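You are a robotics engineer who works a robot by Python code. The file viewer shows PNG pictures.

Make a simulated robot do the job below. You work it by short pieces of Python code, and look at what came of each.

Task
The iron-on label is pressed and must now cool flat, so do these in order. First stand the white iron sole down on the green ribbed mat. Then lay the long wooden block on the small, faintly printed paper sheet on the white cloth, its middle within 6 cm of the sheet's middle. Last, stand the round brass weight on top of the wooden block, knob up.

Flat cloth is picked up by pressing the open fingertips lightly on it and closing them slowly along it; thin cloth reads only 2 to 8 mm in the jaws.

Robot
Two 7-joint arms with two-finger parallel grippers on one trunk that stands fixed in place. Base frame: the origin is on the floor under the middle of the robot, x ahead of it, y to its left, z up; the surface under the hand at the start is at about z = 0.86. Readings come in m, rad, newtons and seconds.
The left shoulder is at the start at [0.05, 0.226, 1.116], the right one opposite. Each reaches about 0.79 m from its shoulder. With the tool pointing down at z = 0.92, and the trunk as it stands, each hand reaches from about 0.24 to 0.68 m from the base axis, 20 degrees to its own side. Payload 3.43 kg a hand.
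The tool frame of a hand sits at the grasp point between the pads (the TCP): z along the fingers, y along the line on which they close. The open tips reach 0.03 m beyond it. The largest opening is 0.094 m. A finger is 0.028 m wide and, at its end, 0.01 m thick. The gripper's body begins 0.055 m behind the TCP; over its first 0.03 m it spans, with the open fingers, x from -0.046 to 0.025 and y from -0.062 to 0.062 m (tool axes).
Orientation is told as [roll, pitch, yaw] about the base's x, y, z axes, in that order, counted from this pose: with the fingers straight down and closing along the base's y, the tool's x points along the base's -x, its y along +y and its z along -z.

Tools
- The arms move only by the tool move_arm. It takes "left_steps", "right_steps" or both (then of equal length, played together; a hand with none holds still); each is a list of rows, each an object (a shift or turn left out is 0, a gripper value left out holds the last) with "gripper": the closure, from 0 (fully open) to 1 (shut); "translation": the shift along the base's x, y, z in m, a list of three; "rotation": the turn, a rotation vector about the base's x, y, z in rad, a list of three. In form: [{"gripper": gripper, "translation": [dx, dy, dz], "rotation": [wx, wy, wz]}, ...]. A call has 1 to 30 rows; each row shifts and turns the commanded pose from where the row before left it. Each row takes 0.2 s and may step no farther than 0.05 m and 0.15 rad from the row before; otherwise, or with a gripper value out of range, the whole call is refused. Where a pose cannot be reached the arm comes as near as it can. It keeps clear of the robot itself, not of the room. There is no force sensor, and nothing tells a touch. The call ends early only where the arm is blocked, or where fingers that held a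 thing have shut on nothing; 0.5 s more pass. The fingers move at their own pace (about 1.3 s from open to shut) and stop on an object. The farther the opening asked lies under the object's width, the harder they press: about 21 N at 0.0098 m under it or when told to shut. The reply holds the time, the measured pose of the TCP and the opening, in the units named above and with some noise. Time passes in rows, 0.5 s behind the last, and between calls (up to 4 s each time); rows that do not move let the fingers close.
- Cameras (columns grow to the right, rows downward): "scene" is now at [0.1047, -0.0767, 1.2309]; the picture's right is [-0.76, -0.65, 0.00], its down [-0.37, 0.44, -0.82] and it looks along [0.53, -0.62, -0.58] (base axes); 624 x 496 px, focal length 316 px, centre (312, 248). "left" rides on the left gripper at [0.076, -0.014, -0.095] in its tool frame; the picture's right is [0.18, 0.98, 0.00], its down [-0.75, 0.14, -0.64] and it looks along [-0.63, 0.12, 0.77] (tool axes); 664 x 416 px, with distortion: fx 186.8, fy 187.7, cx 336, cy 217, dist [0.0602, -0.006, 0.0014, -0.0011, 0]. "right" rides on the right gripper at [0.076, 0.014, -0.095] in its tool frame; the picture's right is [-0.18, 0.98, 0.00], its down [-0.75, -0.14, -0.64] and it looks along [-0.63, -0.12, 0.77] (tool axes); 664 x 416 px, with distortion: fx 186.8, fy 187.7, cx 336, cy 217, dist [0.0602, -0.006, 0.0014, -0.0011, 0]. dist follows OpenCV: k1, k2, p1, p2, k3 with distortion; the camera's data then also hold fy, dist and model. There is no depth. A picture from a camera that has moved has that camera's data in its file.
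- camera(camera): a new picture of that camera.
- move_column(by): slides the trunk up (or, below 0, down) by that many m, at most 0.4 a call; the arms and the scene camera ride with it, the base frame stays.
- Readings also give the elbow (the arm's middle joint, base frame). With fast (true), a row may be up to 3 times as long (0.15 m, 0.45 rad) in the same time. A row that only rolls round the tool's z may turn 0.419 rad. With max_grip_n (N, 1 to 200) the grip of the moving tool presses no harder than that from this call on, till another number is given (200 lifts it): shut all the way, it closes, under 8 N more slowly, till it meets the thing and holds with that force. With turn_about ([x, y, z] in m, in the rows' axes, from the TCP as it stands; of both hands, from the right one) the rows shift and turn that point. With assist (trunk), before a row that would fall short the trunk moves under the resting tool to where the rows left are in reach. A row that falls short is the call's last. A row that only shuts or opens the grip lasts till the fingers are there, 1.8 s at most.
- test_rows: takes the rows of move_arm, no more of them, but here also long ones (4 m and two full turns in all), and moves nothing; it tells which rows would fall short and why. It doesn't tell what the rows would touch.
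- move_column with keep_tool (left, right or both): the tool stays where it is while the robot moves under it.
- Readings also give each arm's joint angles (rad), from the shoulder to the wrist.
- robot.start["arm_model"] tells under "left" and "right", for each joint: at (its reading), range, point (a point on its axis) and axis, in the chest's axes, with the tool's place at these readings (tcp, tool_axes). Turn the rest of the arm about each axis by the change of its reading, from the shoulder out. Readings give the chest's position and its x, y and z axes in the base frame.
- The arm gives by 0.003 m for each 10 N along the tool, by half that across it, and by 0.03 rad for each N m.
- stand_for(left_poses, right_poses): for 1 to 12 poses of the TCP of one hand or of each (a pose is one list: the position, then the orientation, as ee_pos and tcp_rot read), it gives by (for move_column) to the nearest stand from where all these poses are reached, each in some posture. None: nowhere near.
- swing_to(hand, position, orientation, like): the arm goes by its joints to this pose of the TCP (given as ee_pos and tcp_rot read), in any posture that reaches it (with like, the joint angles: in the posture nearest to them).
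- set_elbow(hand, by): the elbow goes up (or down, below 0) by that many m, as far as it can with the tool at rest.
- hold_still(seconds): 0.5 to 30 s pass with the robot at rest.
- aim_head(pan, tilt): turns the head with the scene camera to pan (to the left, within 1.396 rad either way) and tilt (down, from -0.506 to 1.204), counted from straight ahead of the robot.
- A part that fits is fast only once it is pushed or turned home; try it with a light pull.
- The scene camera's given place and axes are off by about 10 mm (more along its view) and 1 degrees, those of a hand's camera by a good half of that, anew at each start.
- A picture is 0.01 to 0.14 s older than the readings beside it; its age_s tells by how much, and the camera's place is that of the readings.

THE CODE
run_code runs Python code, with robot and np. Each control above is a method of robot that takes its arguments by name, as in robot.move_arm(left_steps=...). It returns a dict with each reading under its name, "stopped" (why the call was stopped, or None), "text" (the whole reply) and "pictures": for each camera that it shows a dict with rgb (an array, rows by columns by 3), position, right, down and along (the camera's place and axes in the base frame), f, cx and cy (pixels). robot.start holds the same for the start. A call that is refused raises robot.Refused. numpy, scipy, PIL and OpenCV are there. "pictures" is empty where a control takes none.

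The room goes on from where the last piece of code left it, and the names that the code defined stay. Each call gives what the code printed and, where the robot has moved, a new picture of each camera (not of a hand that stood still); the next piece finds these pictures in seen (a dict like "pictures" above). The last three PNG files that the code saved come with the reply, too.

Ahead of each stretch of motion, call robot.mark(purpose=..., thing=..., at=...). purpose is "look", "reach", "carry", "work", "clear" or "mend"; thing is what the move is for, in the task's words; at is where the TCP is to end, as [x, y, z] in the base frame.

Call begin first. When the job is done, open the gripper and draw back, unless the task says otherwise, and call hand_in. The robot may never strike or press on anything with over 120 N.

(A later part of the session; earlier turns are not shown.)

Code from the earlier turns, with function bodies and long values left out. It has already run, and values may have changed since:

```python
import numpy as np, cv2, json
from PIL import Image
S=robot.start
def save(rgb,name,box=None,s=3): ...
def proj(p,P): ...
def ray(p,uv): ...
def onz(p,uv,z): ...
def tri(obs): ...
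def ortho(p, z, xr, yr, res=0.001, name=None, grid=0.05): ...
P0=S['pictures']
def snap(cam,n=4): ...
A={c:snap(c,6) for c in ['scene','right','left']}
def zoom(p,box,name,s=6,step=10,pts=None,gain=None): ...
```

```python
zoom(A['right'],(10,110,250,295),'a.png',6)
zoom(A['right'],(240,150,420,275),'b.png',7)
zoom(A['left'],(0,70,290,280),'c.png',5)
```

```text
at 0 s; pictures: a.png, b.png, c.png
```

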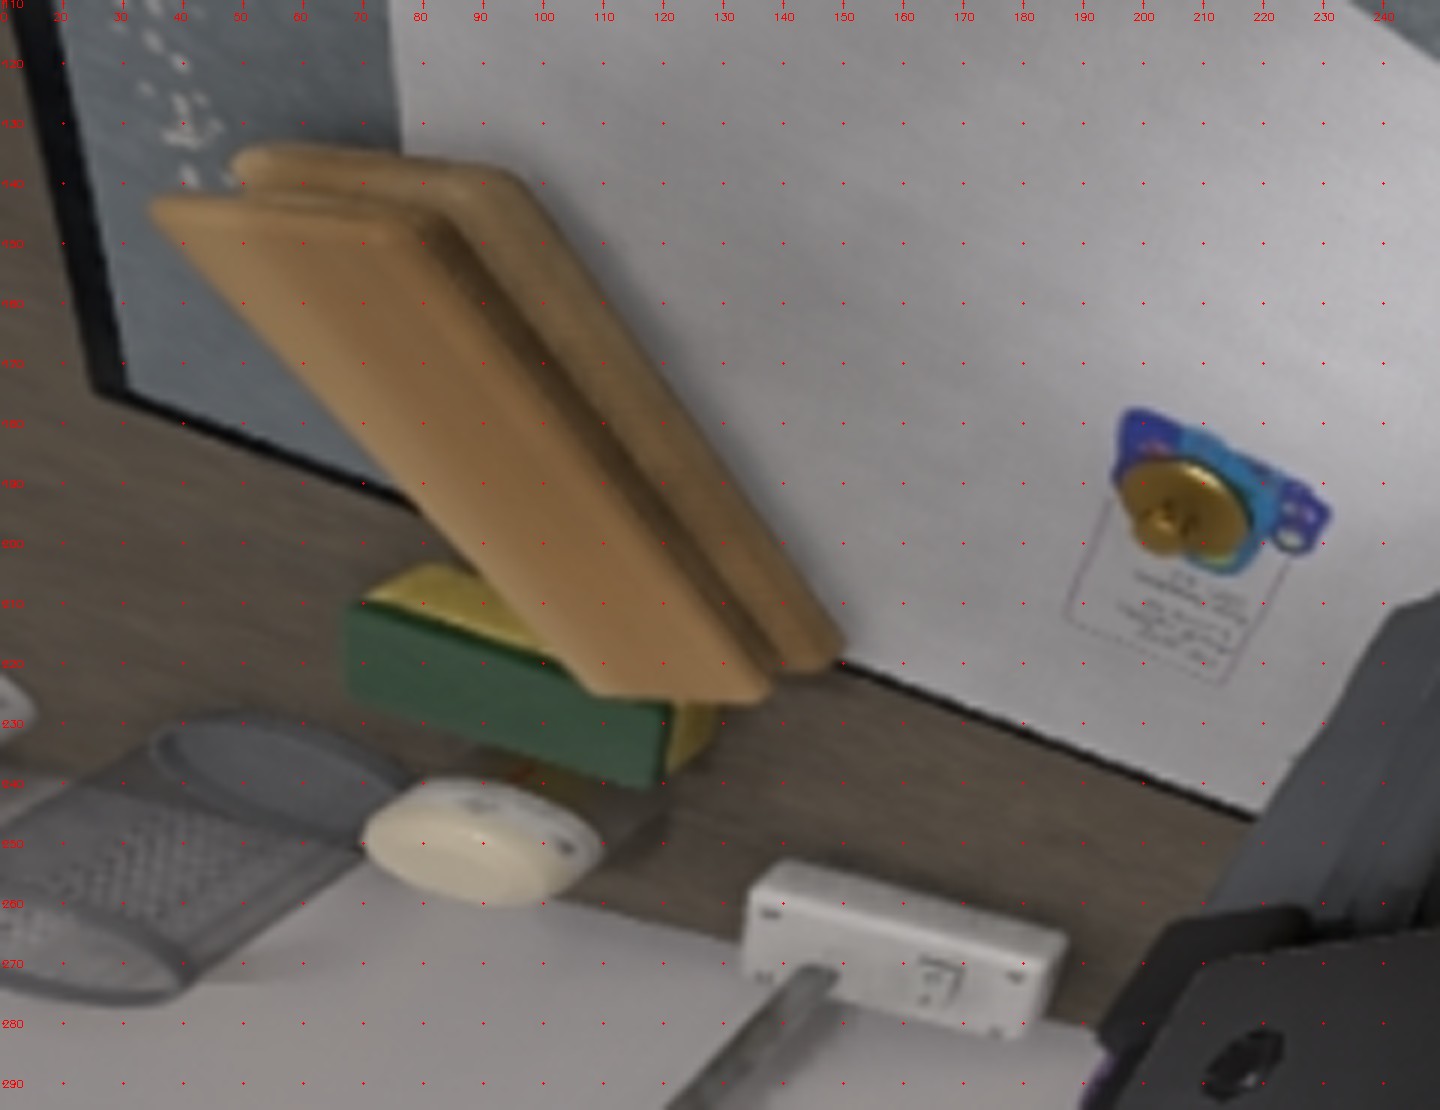

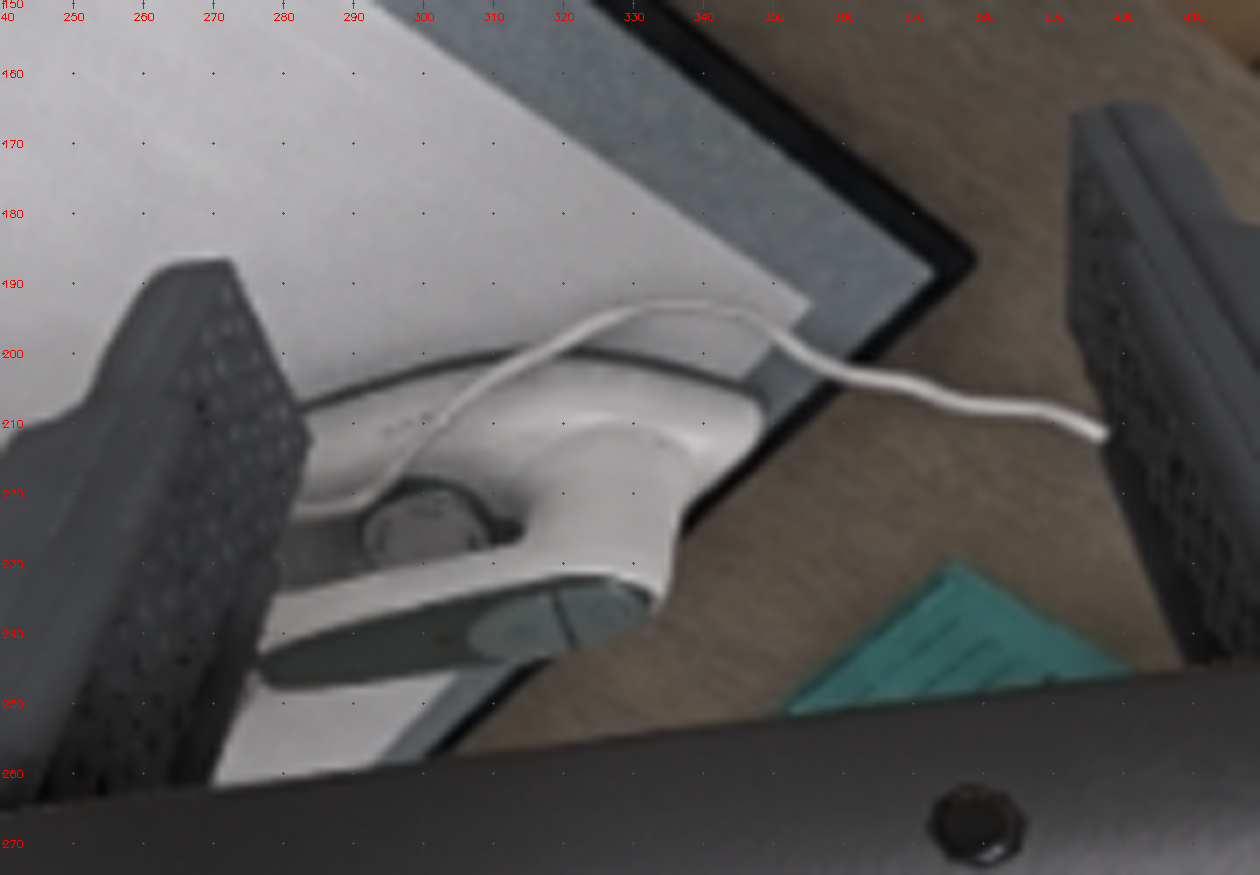

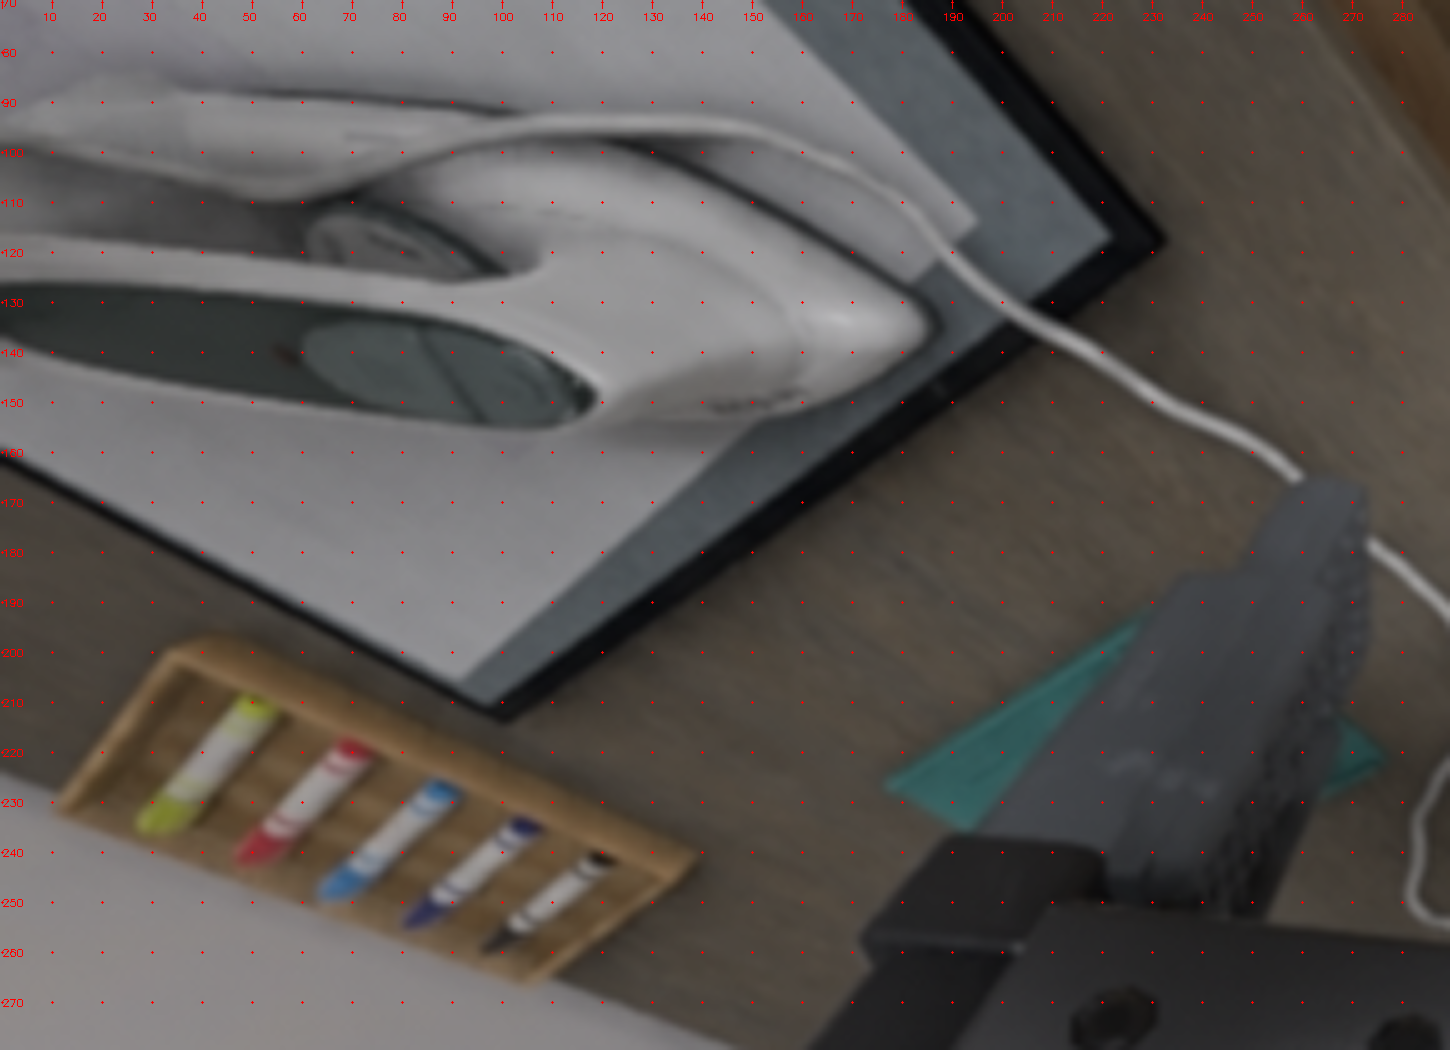

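```python
from scipy.optimize import least_squares
from scipy.spatial.transform import Rotation as Rot
def corr(p,c):
    q=dict(p); M=np.stack([p['right'],p['down'],p['along']],1)
    U,_,Vt=np.linalg.svd(M); M=U@Vt
    q['position']=p['position']+M@c[:3]; M2=M@Rot.from_rotvec(c[3:]).as_matrix()
    q['right'],q['down'],q['along']=M2.T; return q
V={'s':('scene',A['scene']),'r':('right',A['right']),'l':('left',A['left'])}
OBS={
'padNL':({'s':(217.5,301.5),'r':(373.3,188.5),'l':(222,117.3)},'b'),
'clNL':({'s':(236.5,286.2),'r':(355.5,192.7),'l':(195.3,113.3)},'b'),
'padFL':({'s':(251.8,185.7),'l':(97,210.5)},'b'),
'padFR':({'s':(467,179.8),'r':(30.5,174)},'b'),
'lab1':({'s':(352.7,196),'r':(213,223.3)},'b'),
'lab2':({'s':(377.8,195.6),'r':(187,212.3)},'b'),
'blue':({'s':(390.5,221),'r':(197,177.7)},'b'),
'matNR':({'s':(169,269.5),'r':(376,229.7)},'m'),
'matNL':({'s':(96.3,273),'l':(276.5,221.7)},'m'),
'matFR':({'s':(198,206.5),'l':(176.5,226.7)},None),
'led':({'s':(269,198.8),'l':(57,140)},None),
'splitN':({'s':(260.5,211),'r':(318.8,234),'l':(83,135)},None),
'splitF':({'s':(249.3,205.3),'r':(322,242.3),'l':(97,154)},None),
'bl1':({'s':(414,163.7),'r':(108,225)},'k'),
'bl2':({'s':(400,169.5),'r':(137,225.5)},'k'),
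'bl3':({'s':(461,196),'r':(76,147.5)},'k'),
'bl4':({'s':(477,188.5),'r':(34.5,144)},'k'),
'mk1':({'s':(227.7,174.5),'l':(120,241.5)},None),
'mk3':({'s':(250.3,173),'l':(88,227)},None),
'tray':({'s':(215.8,176.5),'l':(139.5,241)},None),
'sc1':({'s':(347.3,153.5),'r':(178.7,272)},'p'),
'sc2':({'s':(379.8,152),'r':(138,261.7)},'p'),
'sc3':({'s':(374.5,145),'r':(137,272.3)},'p'),
'sc4':({'s':(343,146.8),'r':(175.3,281.3)},'p'),
'knob':({'s':(375.6,205),'r':(203,197.7)},None),
}
cams=['scene','right','left']
def BA(OBS,V,known={},zprior={'m':(0.863,0.006)},verbose=True):
    names=list(OBS); planes=sorted({v[1] for v in OBS.values() if v[1]})
    X0=[]
    for n in names:
        o=OBS[n][0]
        X0.append(tri([(V[k][1],uv) for k,uv in o.items()])[0] if len(o)>1 else onz(V[list(o)[0]][1],list(o.values())[0],0.87))
    x0=np.concatenate([np.zeros(18),np.full(len(planes),0.88),np.ravel(X0)])
    def unpack(x):
        return {c:x[6*i:6*i+6] for i,c in enumerate(cams)},dict(zip(planes,x[18:18+len(planes)])),dict(zip(names,x[18+len(planes):].reshape(-1,3)))
    def f(x):
        C,Z,X=unpack(x); W={k:corr(p,C[c]) for k,(c,p) in V.items()}; r=[]
        for c in cams:
            s=1 if c=='scene' else 0.6
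            r+=list(C[c][:3]/(s*np.array([.006,.006,.01])))+list(C[c][3:]/(s*0.012))
        for n in names:
            for k,uv in OBS[n][0].items(): r+=list((proj(W[k],X[n])[0]-uv)/0.6)
            if OBS[n][1]: r.append((X[n][2]-Z[OBS[n][1]])/0.001)
        for k,lst in known.items():
            for P,uv,sg in lst: r+=list((proj(W[k],P)[0]-uv)/sg)
        for k,(z,sg) in zprior.items(): r.append((Z[k]-z)/sg)
        return np.array(r)
    res=least_squares(f,x0,loss='soft_l1',x_scale=0.01)
    C,Z,X=unpack(res.x); W={k:corr(p,C[c]) for k,(c,p) in V.items()}
    if verbose:
        print('cost',res.cost);print(C,Z)
        for n in names: print(n,X[n],{k:tuple(np.round(proj(W[k],X[n])[0]-uv,1).tolist()) for k,uv in OBS[n][0].items()})
    return C,Z,X,W
C,Z,X,W=BA(OBS,V)
R0=np.diag([-1.,1,-1])
def toolR(rpy): return Rot.from_euler('xyz',rpy).as_matrix()@R0
def tips(pos,rpy,w):
    return np.array([np.array(pos)+toolR(rpy)@np.array([x,s*(w/2+t),0.03]) for s in(-1,1) for t in (0,0.01) for x in(-.014,.014)])
T=np.vstack([tips(S['right_ee_pos'],S['right_tcp_rot'],.094),tips(S['left_ee_pos'],S['left_tcp_rot'],.094)])
zoom(W['s'],(0,60,400,240),'a.png',3.5,pts=proj(W['s'],T))
zoom(W['r'],(220,140,600,300),'b.png',3.5,pts=proj(W['r'],T))
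zoom(W['l'],(220,140,480,300),'c.png',4,pts=proj(W['l'],T))
```

```text
cost 19.222555601857312
{'scene': array([-0.013 , -0.0002, -0.0113, -0.0226,  0.001 ,  0.0208]), 'right': array([-0.0003,  0.    , -0.0015,  0.0012,  0.0025,  0.    ]), 'left': array([-0.0016, -0.0012, -0.0003, -0.0017, -0.0008, -0.0052])} {'b': np.float64(0.8722607052958392), 'k': np.float64(0.9165115756396294), 'm': np.float64(0.8618626304570568), 'p': np.float64(0.88052363777701)}
padNL [ 0.4544 -0.2352  0.8721] {'s': (-0.1, 0.3), 'r': (0.2, 0.1), 'l': (-0.6, 0.1)}
clNL [ 0.4578 -0.2777  0.8723] {'s': (0.4, 0.1), 'r': (0.4, -0.0), 'l': (-0.1, 0.3)}
padFL [ 0.7318 -0.558   0.8724] {'s': (0.4, -0.3), 'l': (0.3, -0.0)}
padFR [ 0.2938 -0.937   0.8723] {'s': (0.5, -0.0), 'r': (0.1, 0.2)}
lab1 [ 0.485  -0.6693  0.8723] {'s': (0.1, 0.2), 'r': (-0.0, 0.2)}
lab2 [ 0.4382 -0.7089  0.8723] {'s': (-0.4, 0.1), 'r': (-0.2, -0.1)}
blue [ 0.3554 -0.6223  0.8722] {'s': (0.1, -0.1), 'r': (0.1, 0.0)}
matNR [ 0.6019 -0.2346  0.8619] {'s': (0.0, 0.0), 'r': (0.0, 0.0)}
matNL [ 0.6995 -0.1458  0.8618] {'s': (0.1, -0.2), 'l': (0.4, -0.1)}
matFR [ 0.7707 -0.4124  0.8597] {'s': (0.1, -0.3), 'l': (0.2, -0.1)}
led [ 0.5018 -0.4086  0.9675] {'s': (-0.1, 0.2), 'l': (-0.1, 0.1)}
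splitN [ 0.4868 -0.3725  0.9664] {'s': (-0.4, -1.2), 'r': (-0.6, -0.2), 'l': (0.3, -0.4)}
splitF [ 0.5133 -0.3705  0.9672] {'s': (-0.3, -0.1), 'r': (-0.2, -0.2), 'l': (-0.0, -0.0)}
bl1 [ 0.4143 -0.8503  0.9165] {'s': (0.4, -0.2), 'r': (0.2, 0.1)}
bl2 [ 0.4266 -0.7924  0.9165] {'s': (-0.1, -0.2), 'r': (-0.0, -0.2)}
bl3 [ 0.2551 -0.7382  0.9166] {'s': (0.0, 0.1), 'r': (-0.0, 0.1)}
bl4 [ 0.2403 -0.7944  0.9166] {'s': (-0.6, 0.3), 'r': (-0.2, -0.0)}
mk1 [ 0.8485 -0.5679  0.8691] {'s': (-0.0, 0.0), 'l': (-0.0, 0.0)}
mk3 [ 0.7949 -0.6075  0.8738] {'s': (-0.0, 0.1), 'l': (-0.1, 0.0)}
tray [ 0.8347 -0.5156  0.8725] {'s': (-0.3, 4.3), 'l': (-0.5, 0.3)}
sc1 [ 0.6521 -0.8891  0.8805] {'s': (-0.1, 0.1), 'r': (-0.1, -0.0)}
sc2 [ 0.5782 -0.9628  0.8805] {'s': (-0.3, -0.1), 'r': (-0.2, -0.2)}
sc3 [ 0.6249 -1.0092  0.8806] {'s': (-0.3, 0.1), 'r': (-0.2, -0.1)}
sc4 [ 0.6989 -0.9356  0.8805] {'s': (0.5, -0.1), 'r': (0.3, 0.1)}
knob [ 0.3907 -0.6147  0.9027] {'s': (0.5, 0.1), 'r': (0.2, 0.3)}
at 0 s; pictures: a.png, b.png, c.png
```

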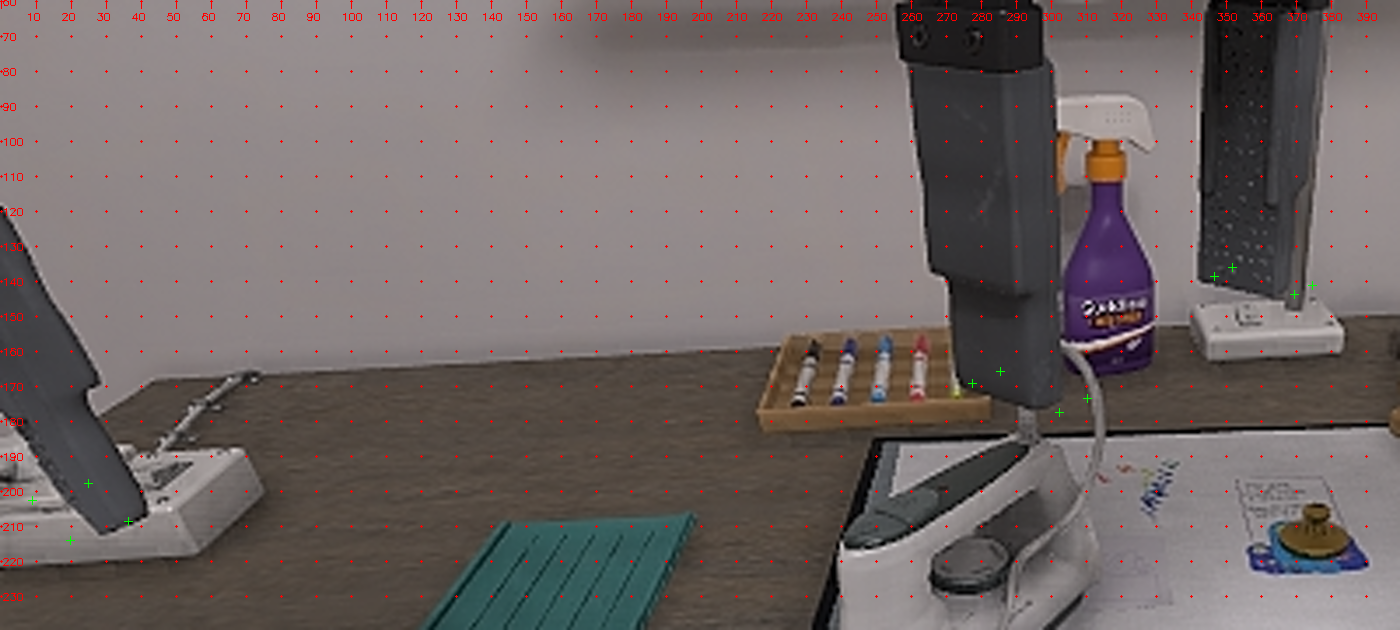

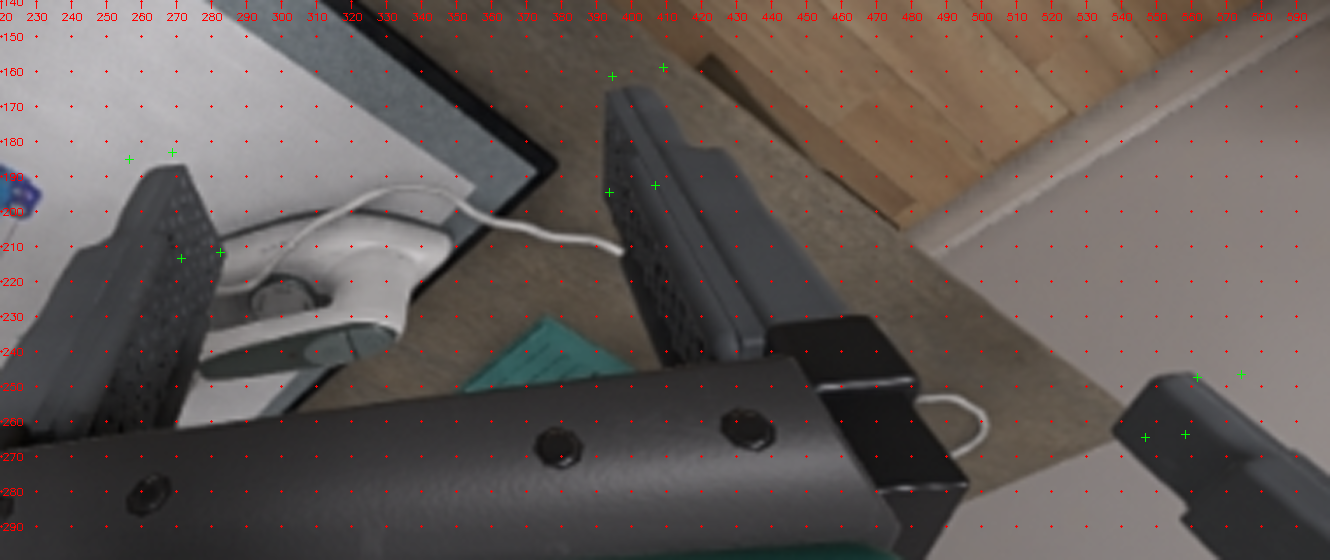

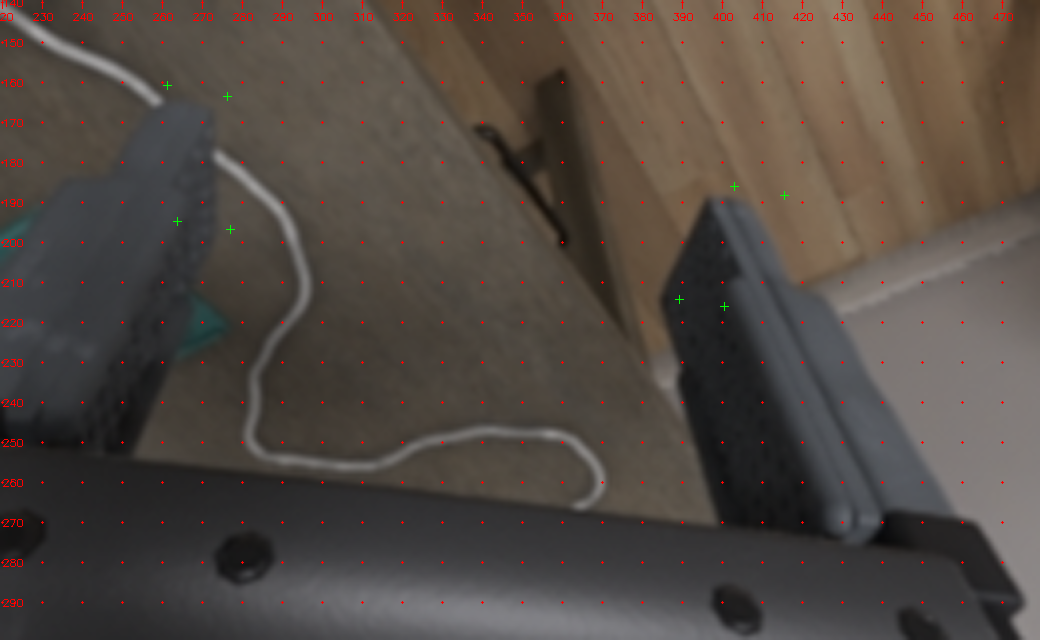

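```python
def tp(h,x,y,z=0.03): return np.array(S[h+'_ee_pos'])+toolR(S[h+'_tcp_rot'])@np.array([x,y,z])
a=0.0125
KN={'r':[(tp('right',a,-.047),(272,186.7),1.5),(tp('right',-a,-.047),(283.8,212),1.5),(tp('right',a,.047),(392.7,166.3),1.5),(tp('right',-a,.047),(391.8,196),1.5)],
'l':[(tp('left',a,-.047),(272.5,167),1.5),(tp('left',-a,-.047),(273,198),1.5),(tp('left',a,.047),(397,189),1.5),(tp('left',-a,.047),(385,214),1.5)],
's':[(tp('right',-a,-.047),(342,140),1.5),(tp('right',a,-.047),(365,145),1.5),(tp('right',0,.055),(283,172.5),2),(tp('left',a,-.047),(28.5,212.5),2),(tp('left',a,-.055),(41.5,207),2)]}
OBS.pop('tray')
C,Z,X,W=BA(OBS,V,KN)
for k in KN: print(k,[np.round(proj(W[k],P)[0]-uv,1) for P,uv,_ in KN[k]])
ortho(W['s'],Z['b'],(0.15,0.9),(-0.95,-0.05),0.0007,'a.png')
ims=[ortho(W[k],X['led'][2],(0.42,0.58),(-0.62,-0.26),0.0005,grid=0.02) for k in 'srl']
Image.fromarray(np.vstack(ims)).save('b.png')
ims=[ortho(W[k],Z['b']+0.002,(0.40,0.58),(-0.62,-0.26),0.0005,grid=0.02) for k in 'srl']
Image.fromarray(np.vstack(ims)).save('c.png')
```

```text
cost 19.12717922474871
{'scene': array([-0.0098,  0.0012, -0.021 , -0.0237, -0.0003,  0.0198]), 'right': array([-0.0002, -0.0007, -0.0069,  0.0031,  0.0014, -0.001 ]), 'left': array([ 0.0017, -0.0019, -0.0025, -0.0022,  0.0012, -0.0079])} {'b': np.float64(0.8680046511758451), 'k': np.float64(0.9131160085131307), 'm': np.float64(0.8585394051363223), 'p': np.float64(0.8756505879511151)}
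padNL [ 0.4542 -0.2339  0.8679] {'s': (0.0, 0.1), 'r': (0.2, 0.1), 'l': (-0.2, 0.0)}
clNL [ 0.4578 -0.2775  0.868 ] {'s': (0.5, -0.1), 'r': (0.4, -0.0), 'l': (0.1, 0.2)}
padFL [ 0.7373 -0.5618  0.8681] {'s': (0.2, -0.2), 'l': (0.2, -0.0)}
padFR [ 0.2909 -0.951   0.868 ] {'s': (0.6, -0.1), 'r': (0.2, 0.1)}
lab1 [ 0.4858 -0.6768  0.8681] {'s': (0.0, 0.2), 'r': (-0.0, 0.2)}
lab2 [ 0.4381 -0.7174  0.8681] {'s': (-0.4, 0.1), 'r': (-0.3, -0.2)}
blue [ 0.3535 -0.629   0.868 ] {'s': (0.0, -0.1), 'r': (0.0, -0.0)}
matNR [ 0.6036 -0.2326  0.8584] {'s': (0.2, -0.1), 'r': (0.3, 0.1)}
matNL [ 0.7022 -0.1417  0.8586] {'s': (0.3, -0.2), 'l': (0.8, 0.0)}
matFR [ 0.7753 -0.4128  0.8562] {'s': (0.1, -0.2), 'l': (0.2, -0.1)}
led [ 0.5035 -0.411   0.9643] {'s': (-0.2, 0.5), 'l': (-0.2, 0.1)}
splitN [ 0.4879 -0.374   0.9634] {'s': (-0.5, -0.9), 'r': (-0.7, -0.2), 'l': (0.2, -0.3)}
splitF [ 0.5146 -0.3717  0.9646] {'s': (-0.4, 0.2), 'r': (-0.2, -0.2), 'l': (-0.1, 0.1)}
bl1 [ 0.414  -0.8619  0.9131] {'s': (0.3, -0.2), 'r': (0.2, 0.0)}
bl2 [ 0.4264 -0.8027  0.9131] {'s': (-0.1, -0.2), 'r': (-0.0, -0.2)}
bl3 [ 0.2513 -0.7478  0.9132] {'s': (-0.1, 0.1), 'r': (-0.1, 0.0)}
bl4 [ 0.2363 -0.8054  0.9132] {'s': (-0.7, 0.3), 'r': (-0.2, -0.1)}
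mk1 [ 0.8569 -0.5723  0.8642] {'s': (-0.1, 0.2), 'l': (-0.1, 0.1)}
mk3 [ 0.8033 -0.6137  0.8683] {'s': (-0.1, 0.3), 'l': (-0.1, 0.1)}
sc1 [ 0.6573 -0.9022  0.8757] {'s': (-0.0, 0.1), 'r': (-0.0, 0.0)}
sc2 [ 0.582  -0.9779  0.8757] {'s': (-0.3, -0.1), 'r': (-0.1, -0.2)}
sc3 [ 0.6297 -1.0252  0.8757] {'s': (-0.2, 0.1), 'r': (-0.2, -0.0)}
sc4 [ 0.7051 -0.9495  0.8756] {'s': (0.5, -0.1), 'r': (0.4, 0.2)}
knob [ 0.3893 -0.6207  0.8995] {'s': (0.4, 0.1), 'r': (0.2, 0.3)}
r [array([0.4, 0.5]), array([-0. , -0.4]), array([-0.5,  0.7]), array([ 0.1, -0.9])]
l [array([-0. ,  0.2]), array([ 0.3, -1.8]), array([-0.4,  0.4]), array([ 0., -0.])]
s [array([ 2.1, -0.1]), array([-1.2, -0.5]), array([5.6, 0.4]), array([-1. , -0.4]), array([-1.5,  0.9])]
at 0 s; pictures: a.png, b.png, c.png
```

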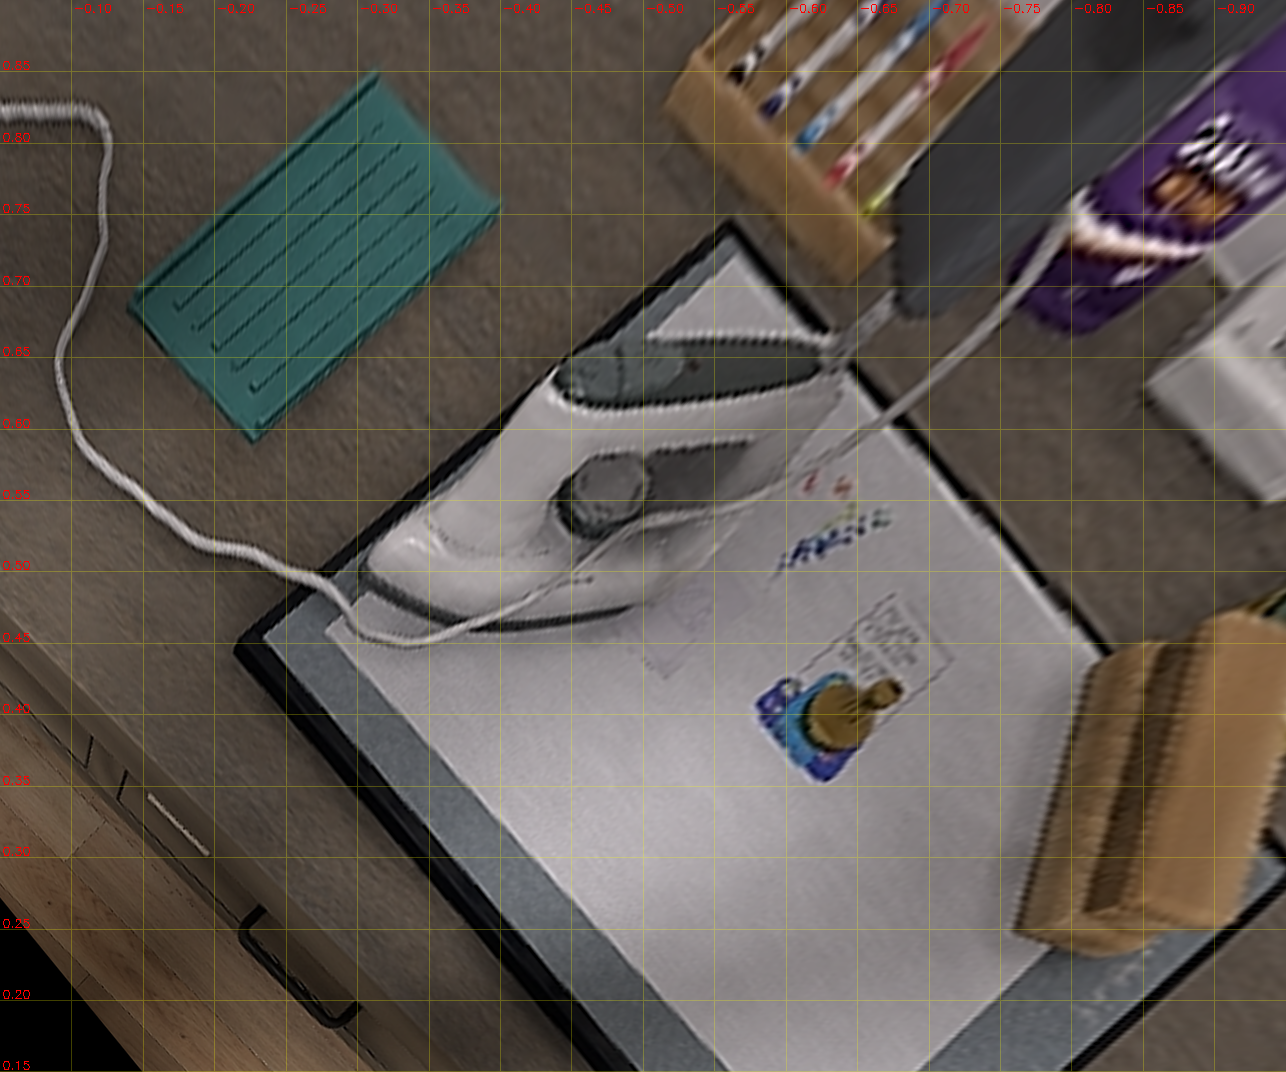

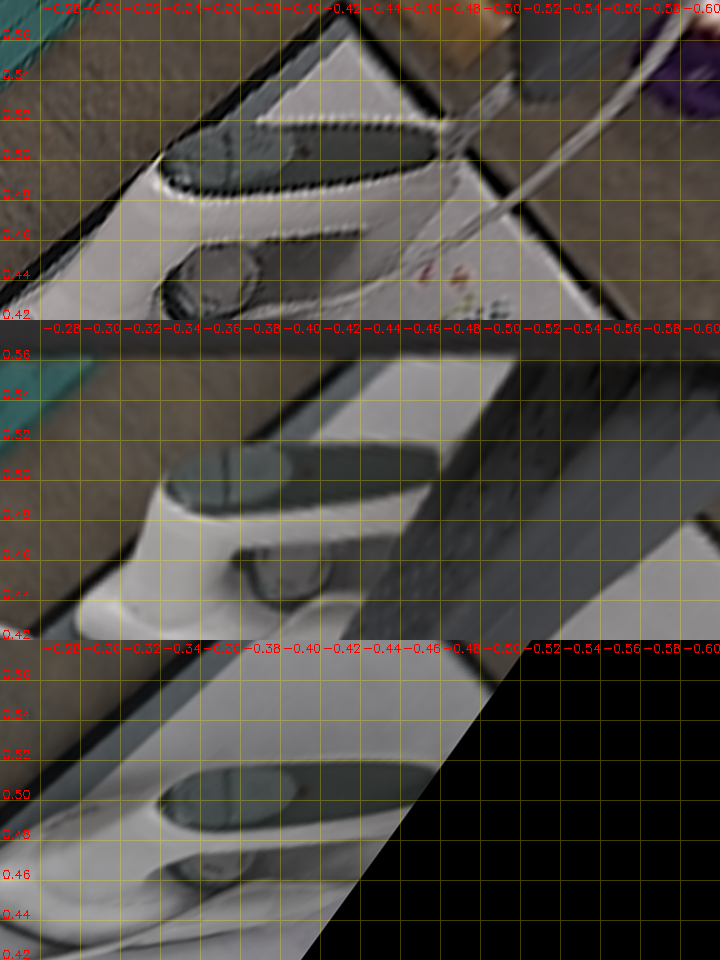

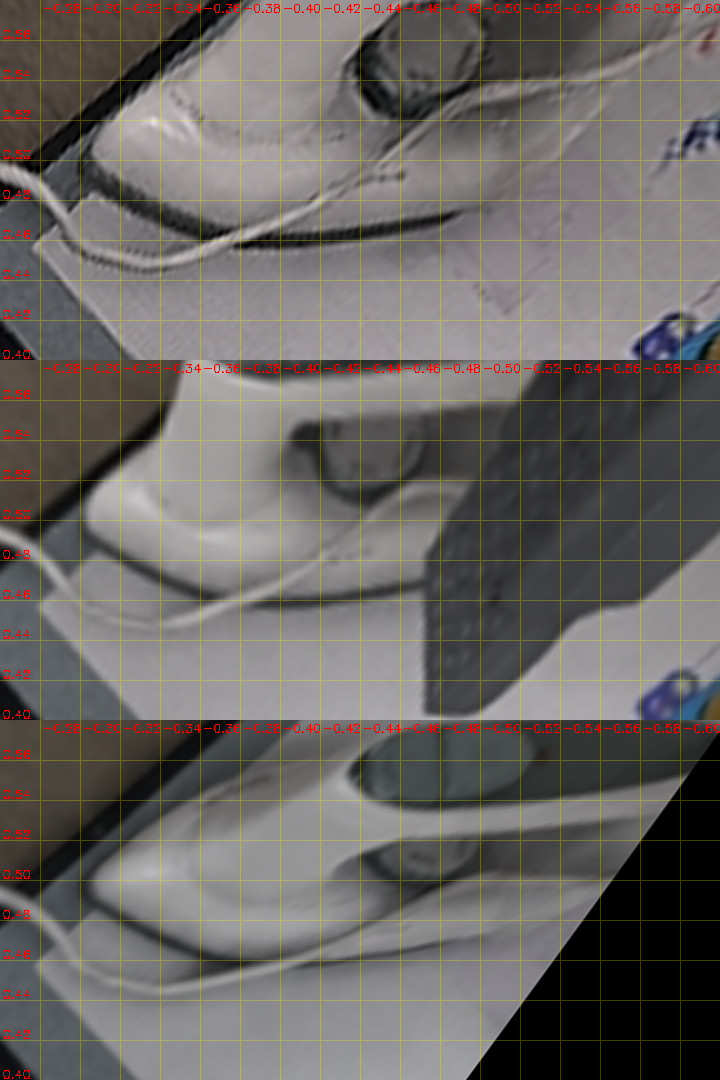

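```python
AM=S['arm_model']['right']
q0=np.array(AM['at']); PT=np.array(AM['point']); AX=np.array(AM['axis']); AX/=np.linalg.norm(AX,axis=1)[:,None]; RG=np.array(AM['range'])
def fk(q,cz=1.1161):
    R=np.eye(3); t=np.zeros(3); pts=[]
    for i in range(7):
        pts.append(R@PT[i]+t)
        Ri=Rot.from_rotvec(AX[i]*(q[i]-q0[i])).as_matrix()
        t=t+R@(PT[i]-Ri@PT[i]); R=R@Ri
    off=np.array([0,-0.0007,cz])
    return R@np.array(AM['tcp'])+t+off, R@np.array(AM['tool_axes']).T, np.array(pts)+off
def ik(p,R,qs,cz=1.1161,w=0.003):
    def f(q):
        a,b,_=fk(q,cz); return np.concatenate([(a-p),0.2*Rot.from_matrix(b@R.T).as_rotvec(),w*(q-qs)])
    r=least_squares(f,np.clip(qs,RG[:,0]+.021,RG[:,1]-.021),bounds=(RG[:,0]+.02,RG[:,1]-.02))
    return r.x,np.linalg.norm(r.fun[:6])
for q4 in [0.04,0.1,0.15,0.2,0.3,0.4,0.5,0.6,0.7]:
    q=q0.copy();q[3]=q4;pts=fk(q)[2];print(q4,np.linalg.norm(pts[5]-pts[1]))
def graspR(head,tilt,camup):
    # wrist leans towards heading `head` (deg) by tilt (deg)
    h=np.array([np.cos(np.radians(head)),np.sin(np.radians(head)),0]); t=np.radians(tilt)
    z=-h*np.sin(t)-np.array([0,0,1.])*np.cos(t)
    x=-h*np.cos(t)+np.array([0,0,1.])*np.sin(t)
    if not camup: x=-x
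    return np.stack([x,np.cross(z,x),z],1)
def rpy(R): return Rot.from_matrix(R@R0.T).as_euler('xyz')
mc=[onz(W['s'],uv,z) for uv,z in [((169,269.5),.859),((96.3,273),.859),((143,208.3),.863),((198,206),.863)]]
print(np.array(mc),np.mean(mc,0))
rng=np.random.default_rng(0)
for camup in (1,0):
  for tilt in (35,40,45,50):
    Rg=graspR(93.7,tilt,camup);Rm=graspR(133.7,tilt,camup)
    pg=np.array([0.503,-0.405,0.964]);pm=np.array([0.728,-0.267,0.958])
    print(camup,tilt,'wrist dist',np.linalg.norm(pm-0.19*Rm[:,2]-[0.05,-0.2263,1.116]))
    print(robot.stand_for(right_poses=[list(pg)+list(rpy(Rg)),list(pm)+list(rpy(Rm))])['text'])
```

```text
0.04 0.5986112732241514
0.1 0.5991813142550101
0.15 0.5992445582064423
0.2 0.5989333927101826
0.3 0.5971888459237021
0.4 0.5939520378432924
0.5 0.5892310653867817
0.6 0.583037738390417
0.7 0.5753875503765579
[[ 0.6028 -0.232   0.859 ]
 [ 0.7013 -0.141   0.859 ]
 [ 0.8633 -0.316   0.863 ]
 [ 0.7648 -0.4072  0.863 ]] [ 0.733  -0.2741  0.861 ]
1 35 wrist dist 0.6039149011507716
by: None
1 40 wrist dist 0.5956579504340123
by: None
1 45 wrist dist 0.588369856031939
by: None
1 50 wrist dist 0.5821434211427388
by: None
0 35 wrist dist 0.6039149011507716
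by: None
0 40 wrist dist 0.5956579504340123
by: None
0 45 wrist dist 0.588369856031939
by: None
0 50 wrist dist 0.5821434211427388
by: None
at 0 s; pictures: scene
```

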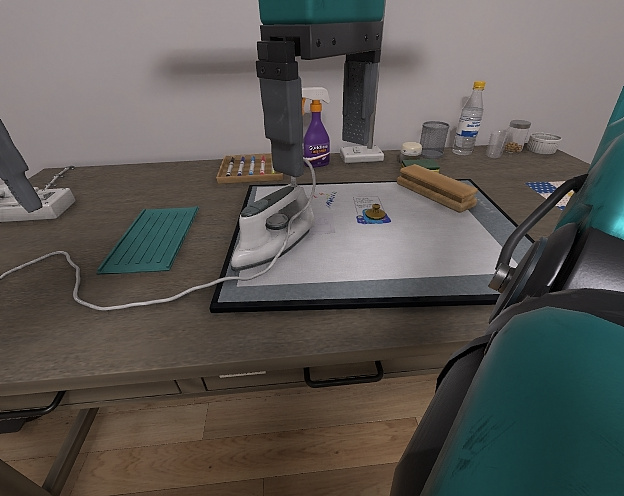

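```python
cur_p=np.array(S['right_ee_pos']);cur_R=toolR(S['right_tcp_rot'])
def long_rows(poses,p=None,R=None):
    p=cur_p if p is None else p; R=cur_R if R is None else R; rows=[]
    for a,b in poses:
        rows.append({'translation':list(map(float,np.array(a)-p)),'rotation':list(map(float,Rot.from_matrix(b@R.T).as_rotvec()))}); p=np.array(a);R=b
    return rows
for camup in (1,0):
  for tilt in (45,):
    Rg=graspR(93.7,tilt,camup);Rm=graspR(133.7,tilt,camup)
    print(camup,tilt,rpy(Rg),rpy(Rm))
    for P,R in ((pg,Rg),(pm,Rm)):
        print(robot.stand_for(right_poses=[list(P)+list(rpy(R))])['text'])
    print(robot.test_rows(right_steps=long_rows([(pg-0.1*Rg[:,2],Rg),(pg,Rg),(pg+[0,0,.04],Rg),(pm+[0,0,.04],Rm),(pm,Rm)]))['text'])
```

```text
1 45 [0.     0.7854 1.6354] [0.     0.7854 2.3335]
by: 0.0
by: None
right hand would fall short: row 1, 2, 3, 4, 5 (row 1: joint 6, 7 at its end (1 is at the shoulder); short by 0.141 m and 0.995 rad; another posture of the arm reaches the last pose; with assist the robot looks for a place from which the rows are in reach)
0 45 [ 0.     -0.7854 -1.5062] [-0.     -0.7854 -0.8081]
by: 0.0
by: None
right hand would fall short: row 4, 5 (row 4: joint 1, 2 at its end (1 is at the shoulder); short by 0.177 m and 0.454 rad; another posture of the arm reaches the last pose; with assist the robot looks for a place from which the rows are in reach)
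at 0 s; pictures: scene
```

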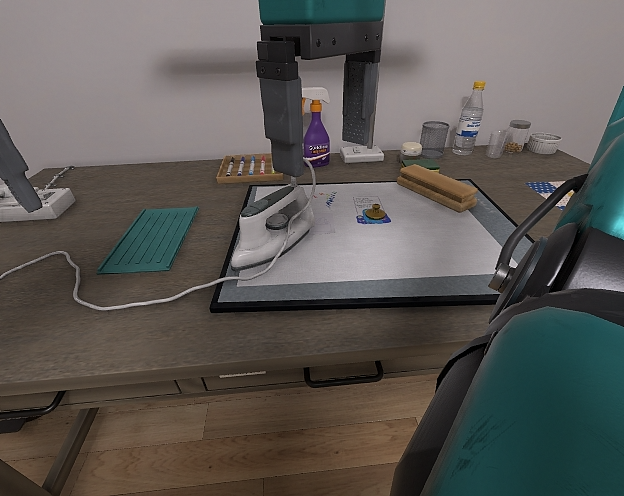

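```python
def sols(p,R,n=60,cz=1.1161):
    out=[]
    for i in range(n):
        qs=rng.uniform(RG[:,0],RG[:,1]); qs[1]=rng.uniform(-.3,1.5)
        q,e=ik(p,R,qs,cz,w=0.001); q,e=ik(p,R,q,cz,w=0.0005)
        if e<0.001: out.append(q)
    return out
for camup in (1,0):
    Rg=graspR(93.7,42,camup);Rm=graspR(133.7,42,camup)
    for nm,P,R in (('g',pg,Rg),('m',pm,Rm)):
        ss=sols(P,R,30); print(camup,nm)
        for q in sorted(ss,key=lambda q:(q[5]>0,q[2])): print('  ',np.round(q,2),np.round(fk(q)[2][3],3))
```

```text
1 g
   [ 1.53  0.89 -1.54  1.59  0.91 -1.97 -1.07] [ 0.256 -0.451  1.107]
   [ 1.49  0.89 -1.5   1.59  0.89 -1.99 -1.09] [ 0.256 -0.45   1.102]
   [ 1.49  0.89 -1.5   1.59  0.89 -1.99 -1.09] [ 0.256 -0.45   1.102]
   [ 1.49  0.89 -1.5   1.59  0.89 -1.99 -1.09] [ 0.256 -0.45   1.102]
   [ 0.77  0.03  0.14  1.59 -0.89 -1.99 -2.29] [ 0.276 -0.238  0.912]
   [ 0.94 -0.38  0.62  1.59 -1.38 -1.57 -2.49] [ 0.29  -0.124  0.959]
   [ 2.17  0.65 -2.54  1.59 -1.67  1.47  2.27] [ 0.265 -0.401  1.243]
   [ 1.54  0.89 -1.56  1.59 -2.22  1.96  2.08] [ 0.256 -0.451  1.11 ]
   [ 1.49  0.89 -1.5   1.59 -2.25  1.99  2.06] [ 0.256 -0.45   1.102]
   [0.77 0.02 0.14 1.59 2.24 1.98 0.84] [ 0.276 -0.236  0.912]
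   [ 0.86 -0.25  0.45  1.59  1.91  1.72  0.69] [ 0.286 -0.158  0.936]
   [-0.93  2.54  0.51  1.59 -1.61  1.41  2.27] [ 0.267 -0.389  1.255]
   [ 0.94 -0.38  0.62  1.59  1.77  1.57  0.65] [ 0.29  -0.124  0.959]
   [ 0.94 -0.38  0.62  1.59  1.77  1.57  0.65] [ 0.29  -0.124  0.959]
   [-1.13  2.36  0.88  1.59 -1.85  1.66  2.23] [ 0.261 -0.429  1.201]
   [ 2.16 -0.38  2.52  1.59 -0.03  0.62  1.47] [ 0.298 -0.124  1.261]
   [ 2.17 -0.36  2.54  1.59 -0.08  0.62  1.51] [ 0.297 -0.129  1.265]
   [ 2.17 -0.36  2.54  1.59 -0.08  0.62  1.51] [ 0.297 -0.129  1.265]
1 m
   [ 1.7   0.06 -2.41  0.43  1.68 -1.08 -1.85] [ 0.353 -0.23   1.141]
   [ 1.68  0.07 -2.3   0.43  1.57 -1.1  -1.85] [ 0.354 -0.233  1.137]
   [ 1.67  0.09 -2.19  0.43  1.46 -1.13 -1.85] [ 0.354 -0.236  1.133]
   [ 1.4   0.08 -0.86  0.43  0.22 -1.33 -2.04] [ 0.352 -0.234  1.078]
   [ 1.39  0.06 -0.77  0.43  0.14 -1.33 -2.06] [ 0.352 -0.231  1.076]
   [ 1.34 -0.16  0.32  0.43 -0.9  -1.25 -2.28] [ 0.347 -0.185  1.066]
   [ 1.36 -0.21  0.58  0.43 -1.14 -1.2  -2.31] [ 0.347 -0.175  1.071]
   [ 1.72  0.03 -2.54  0.43 -1.33  1.05  1.29] [ 0.353 -0.225  1.144]
   [ 1.66  0.09 -2.17  0.43 -1.7   1.13  1.29] [ 0.354 -0.237  1.133]
   [ 1.64  0.1  -2.05  0.43 -1.82  1.16  1.29] [ 0.354 -0.24   1.128]
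   [ 1.5   0.12 -1.38  0.43 -2.44  1.28  1.21] [ 0.354 -0.244  1.099]
   [ 1.5   0.12 -1.35  0.43 -2.46  1.28  1.2 ] [ 0.353 -0.244  1.098]
   [ 1.42  0.09 -0.95  0.43 -2.84  1.32  1.12] [ 0.352 -0.236  1.081]
   [ 1.42  0.09 -0.95  0.43 -2.84  1.32  1.12] [ 0.352 -0.236  1.081]
   [ 1.34 -0.02 -0.31  0.43  2.84  1.32  0.98] [ 0.35  -0.213  1.065]
   [ 1.33 -0.05 -0.18  0.43  2.72  1.31  0.95] [ 0.349 -0.208  1.064]
   [ 1.43 -0.27  1.    0.43  1.6   1.11  0.81] [ 0.346 -0.162  1.084]
   [ 1.47 -0.29  1.22  0.43  1.39  1.06  0.81] [ 0.346 -0.158  1.093]
   [ 1.49 -0.29  1.3   0.43  1.32  1.05  0.82] [ 0.346 -0.157  1.096]
   [ 1.69 -0.24  2.32  0.43  0.26  0.9   0.99] [ 0.348 -0.167  1.137]
0 g
   [ 2.05  0.76 -2.32  1.59  1.33 -1.62  2.24] [ 0.261 -0.425  1.21 ]
   [ 1.49  0.89 -1.5   1.59  0.89 -1.99  2.06] [ 0.256 -0.45   1.102]
   [ 1.49  0.89 -1.5   1.59  0.89 -1.99  2.06] [ 0.256 -0.45   1.102]
   [ 1.49  0.89 -1.5   1.59  0.89 -1.99  2.06] [ 0.256 -0.45   1.102]
   [ 0.77  0.03  0.14  1.59 -0.89 -1.99  0.85] [ 0.276 -0.238  0.912]
   [ 0.77  0.03  0.14  1.59 -0.89 -1.99  0.85] [ 0.276 -0.238  0.912]
   [ 0.79 -0.06  0.23  1.59 -1.   -1.91  0.79] [ 0.279 -0.212  0.916]
   [ 0.83 -0.2   0.38  1.59 -1.16 -1.78  0.72] [ 0.284 -0.174  0.928]
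   [ 0.94 -0.38  0.62  1.59 -1.38 -1.57  0.65] [ 0.29  -0.124  0.959]
   [ 0.94 -0.38  0.62  1.59 -1.38 -1.57  0.65] [ 0.29  -0.124  0.959]
   [ 2.17  0.65 -2.54  1.59 -1.67  1.47 -0.88] [ 0.265 -0.401  1.243]
   [ 2.17  0.65 -2.54  1.59 -1.67  1.47 -0.88] [ 0.265 -0.401  1.243]
   [ 2.12  0.7  -2.45  1.59 -1.73  1.54 -0.88] [ 0.263 -0.412  1.229]
   [ 2.    0.79 -2.24  1.59 -1.86  1.67 -0.91] [ 0.26  -0.43   1.199]
   [ 0.77  0.03  0.14  1.59  2.25  1.99 -2.29] [ 0.276 -0.238  0.912]
   [ 0.77  0.03  0.14  1.59  2.25  1.99 -2.29] [ 0.276 -0.238  0.912]
   [ 0.86 -0.26  0.45  1.59  1.91  1.72 -2.45] [ 0.286 -0.158  0.936]
   [-0.93  2.54  0.51  1.59 -1.61  1.41 -0.87] [ 0.267 -0.389  1.255]
   [ 0.93 -0.37  0.6   1.59  1.78  1.59 -2.48] [ 0.29  -0.128  0.956]
   [ 0.94 -0.38  0.62  1.59  1.77  1.57 -2.49] [ 0.29  -0.124  0.959]
   [ 2.16 -0.38  2.52  1.59 -0.02  0.62 -1.67] [ 0.298 -0.124  1.261]
0 m
   [ 1.7   0.05 -2.44  0.43  1.7  -1.07  1.29] [ 0.353 -0.229  1.141]
   [ 1.7   0.06 -2.4   0.43  1.67 -1.08  1.29] [ 0.354 -0.23   1.14 ]
   [ 1.59  0.12 -1.79  0.43  1.08 -1.21  1.27] [ 0.354 -0.243  1.117]
   [ 1.5   0.12 -1.35  0.43  0.67 -1.28  1.2 ] [ 0.353 -0.244  1.098]
   [ 1.44  0.1  -1.06  0.43  0.41 -1.32  1.15] [ 0.353 -0.239  1.086]
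   [ 1.42  0.08 -0.93  0.43  0.29 -1.32  1.12] [ 0.352 -0.236  1.081]
   [ 1.37  0.03 -0.59  0.43 -0.03 -1.33  1.04] [ 0.351 -0.225  1.071]
   [ 1.35  0.   -0.44  0.43 -0.18 -1.33  1.01] [ 0.35  -0.219  1.067]
   [ 1.33 -0.04 -0.21  0.43 -0.39 -1.32  0.96] [ 0.349 -0.209  1.064]
   [ 1.33 -0.05 -0.16  0.43 -0.45 -1.31  0.95] [ 0.349 -0.207  1.063]
   [ 1.33 -0.06 -0.12  0.43 -0.48 -1.31  0.94] [ 0.349 -0.205  1.063]
   [ 1.36 -0.21  0.58  0.43 -1.14 -1.2   0.83] [ 0.347 -0.175  1.071]
   [ 1.44 -0.27  1.05  0.43 -1.58 -1.1   0.81] [ 0.346 -0.161  1.086]
   [ 1.72  0.03 -2.54  0.43 -1.33  1.05 -1.85] [ 0.353 -0.225  1.144]
   [ 1.68  0.07 -2.29  0.43 -1.58  1.11 -1.85] [ 0.354 -0.233  1.137]
   [ 1.66  0.09 -2.13  0.43 -1.73  1.14 -1.85] [ 0.354 -0.238  1.131]
   [ 1.63  0.11 -2.01  0.43 -1.86  1.17 -1.86] [ 0.354 -0.24   1.126]
   [ 1.6   0.12 -1.86  0.43 -2.    1.2  -1.87] [ 0.354 -0.243  1.12 ]
   [ 1.48  0.12 -1.28  0.43 -2.53  1.29 -1.95] [ 0.353 -0.243  1.095]
   [ 1.34 -0.14  0.25  0.43  2.31  1.26 -2.27] [ 0.348 -0.188  1.065]
   [ 1.44 -0.27  1.05  0.43  1.56  1.1  -2.33] [ 0.346 -0.161  1.086]
at 0 s; pictures: none, as the robot has not moved
```

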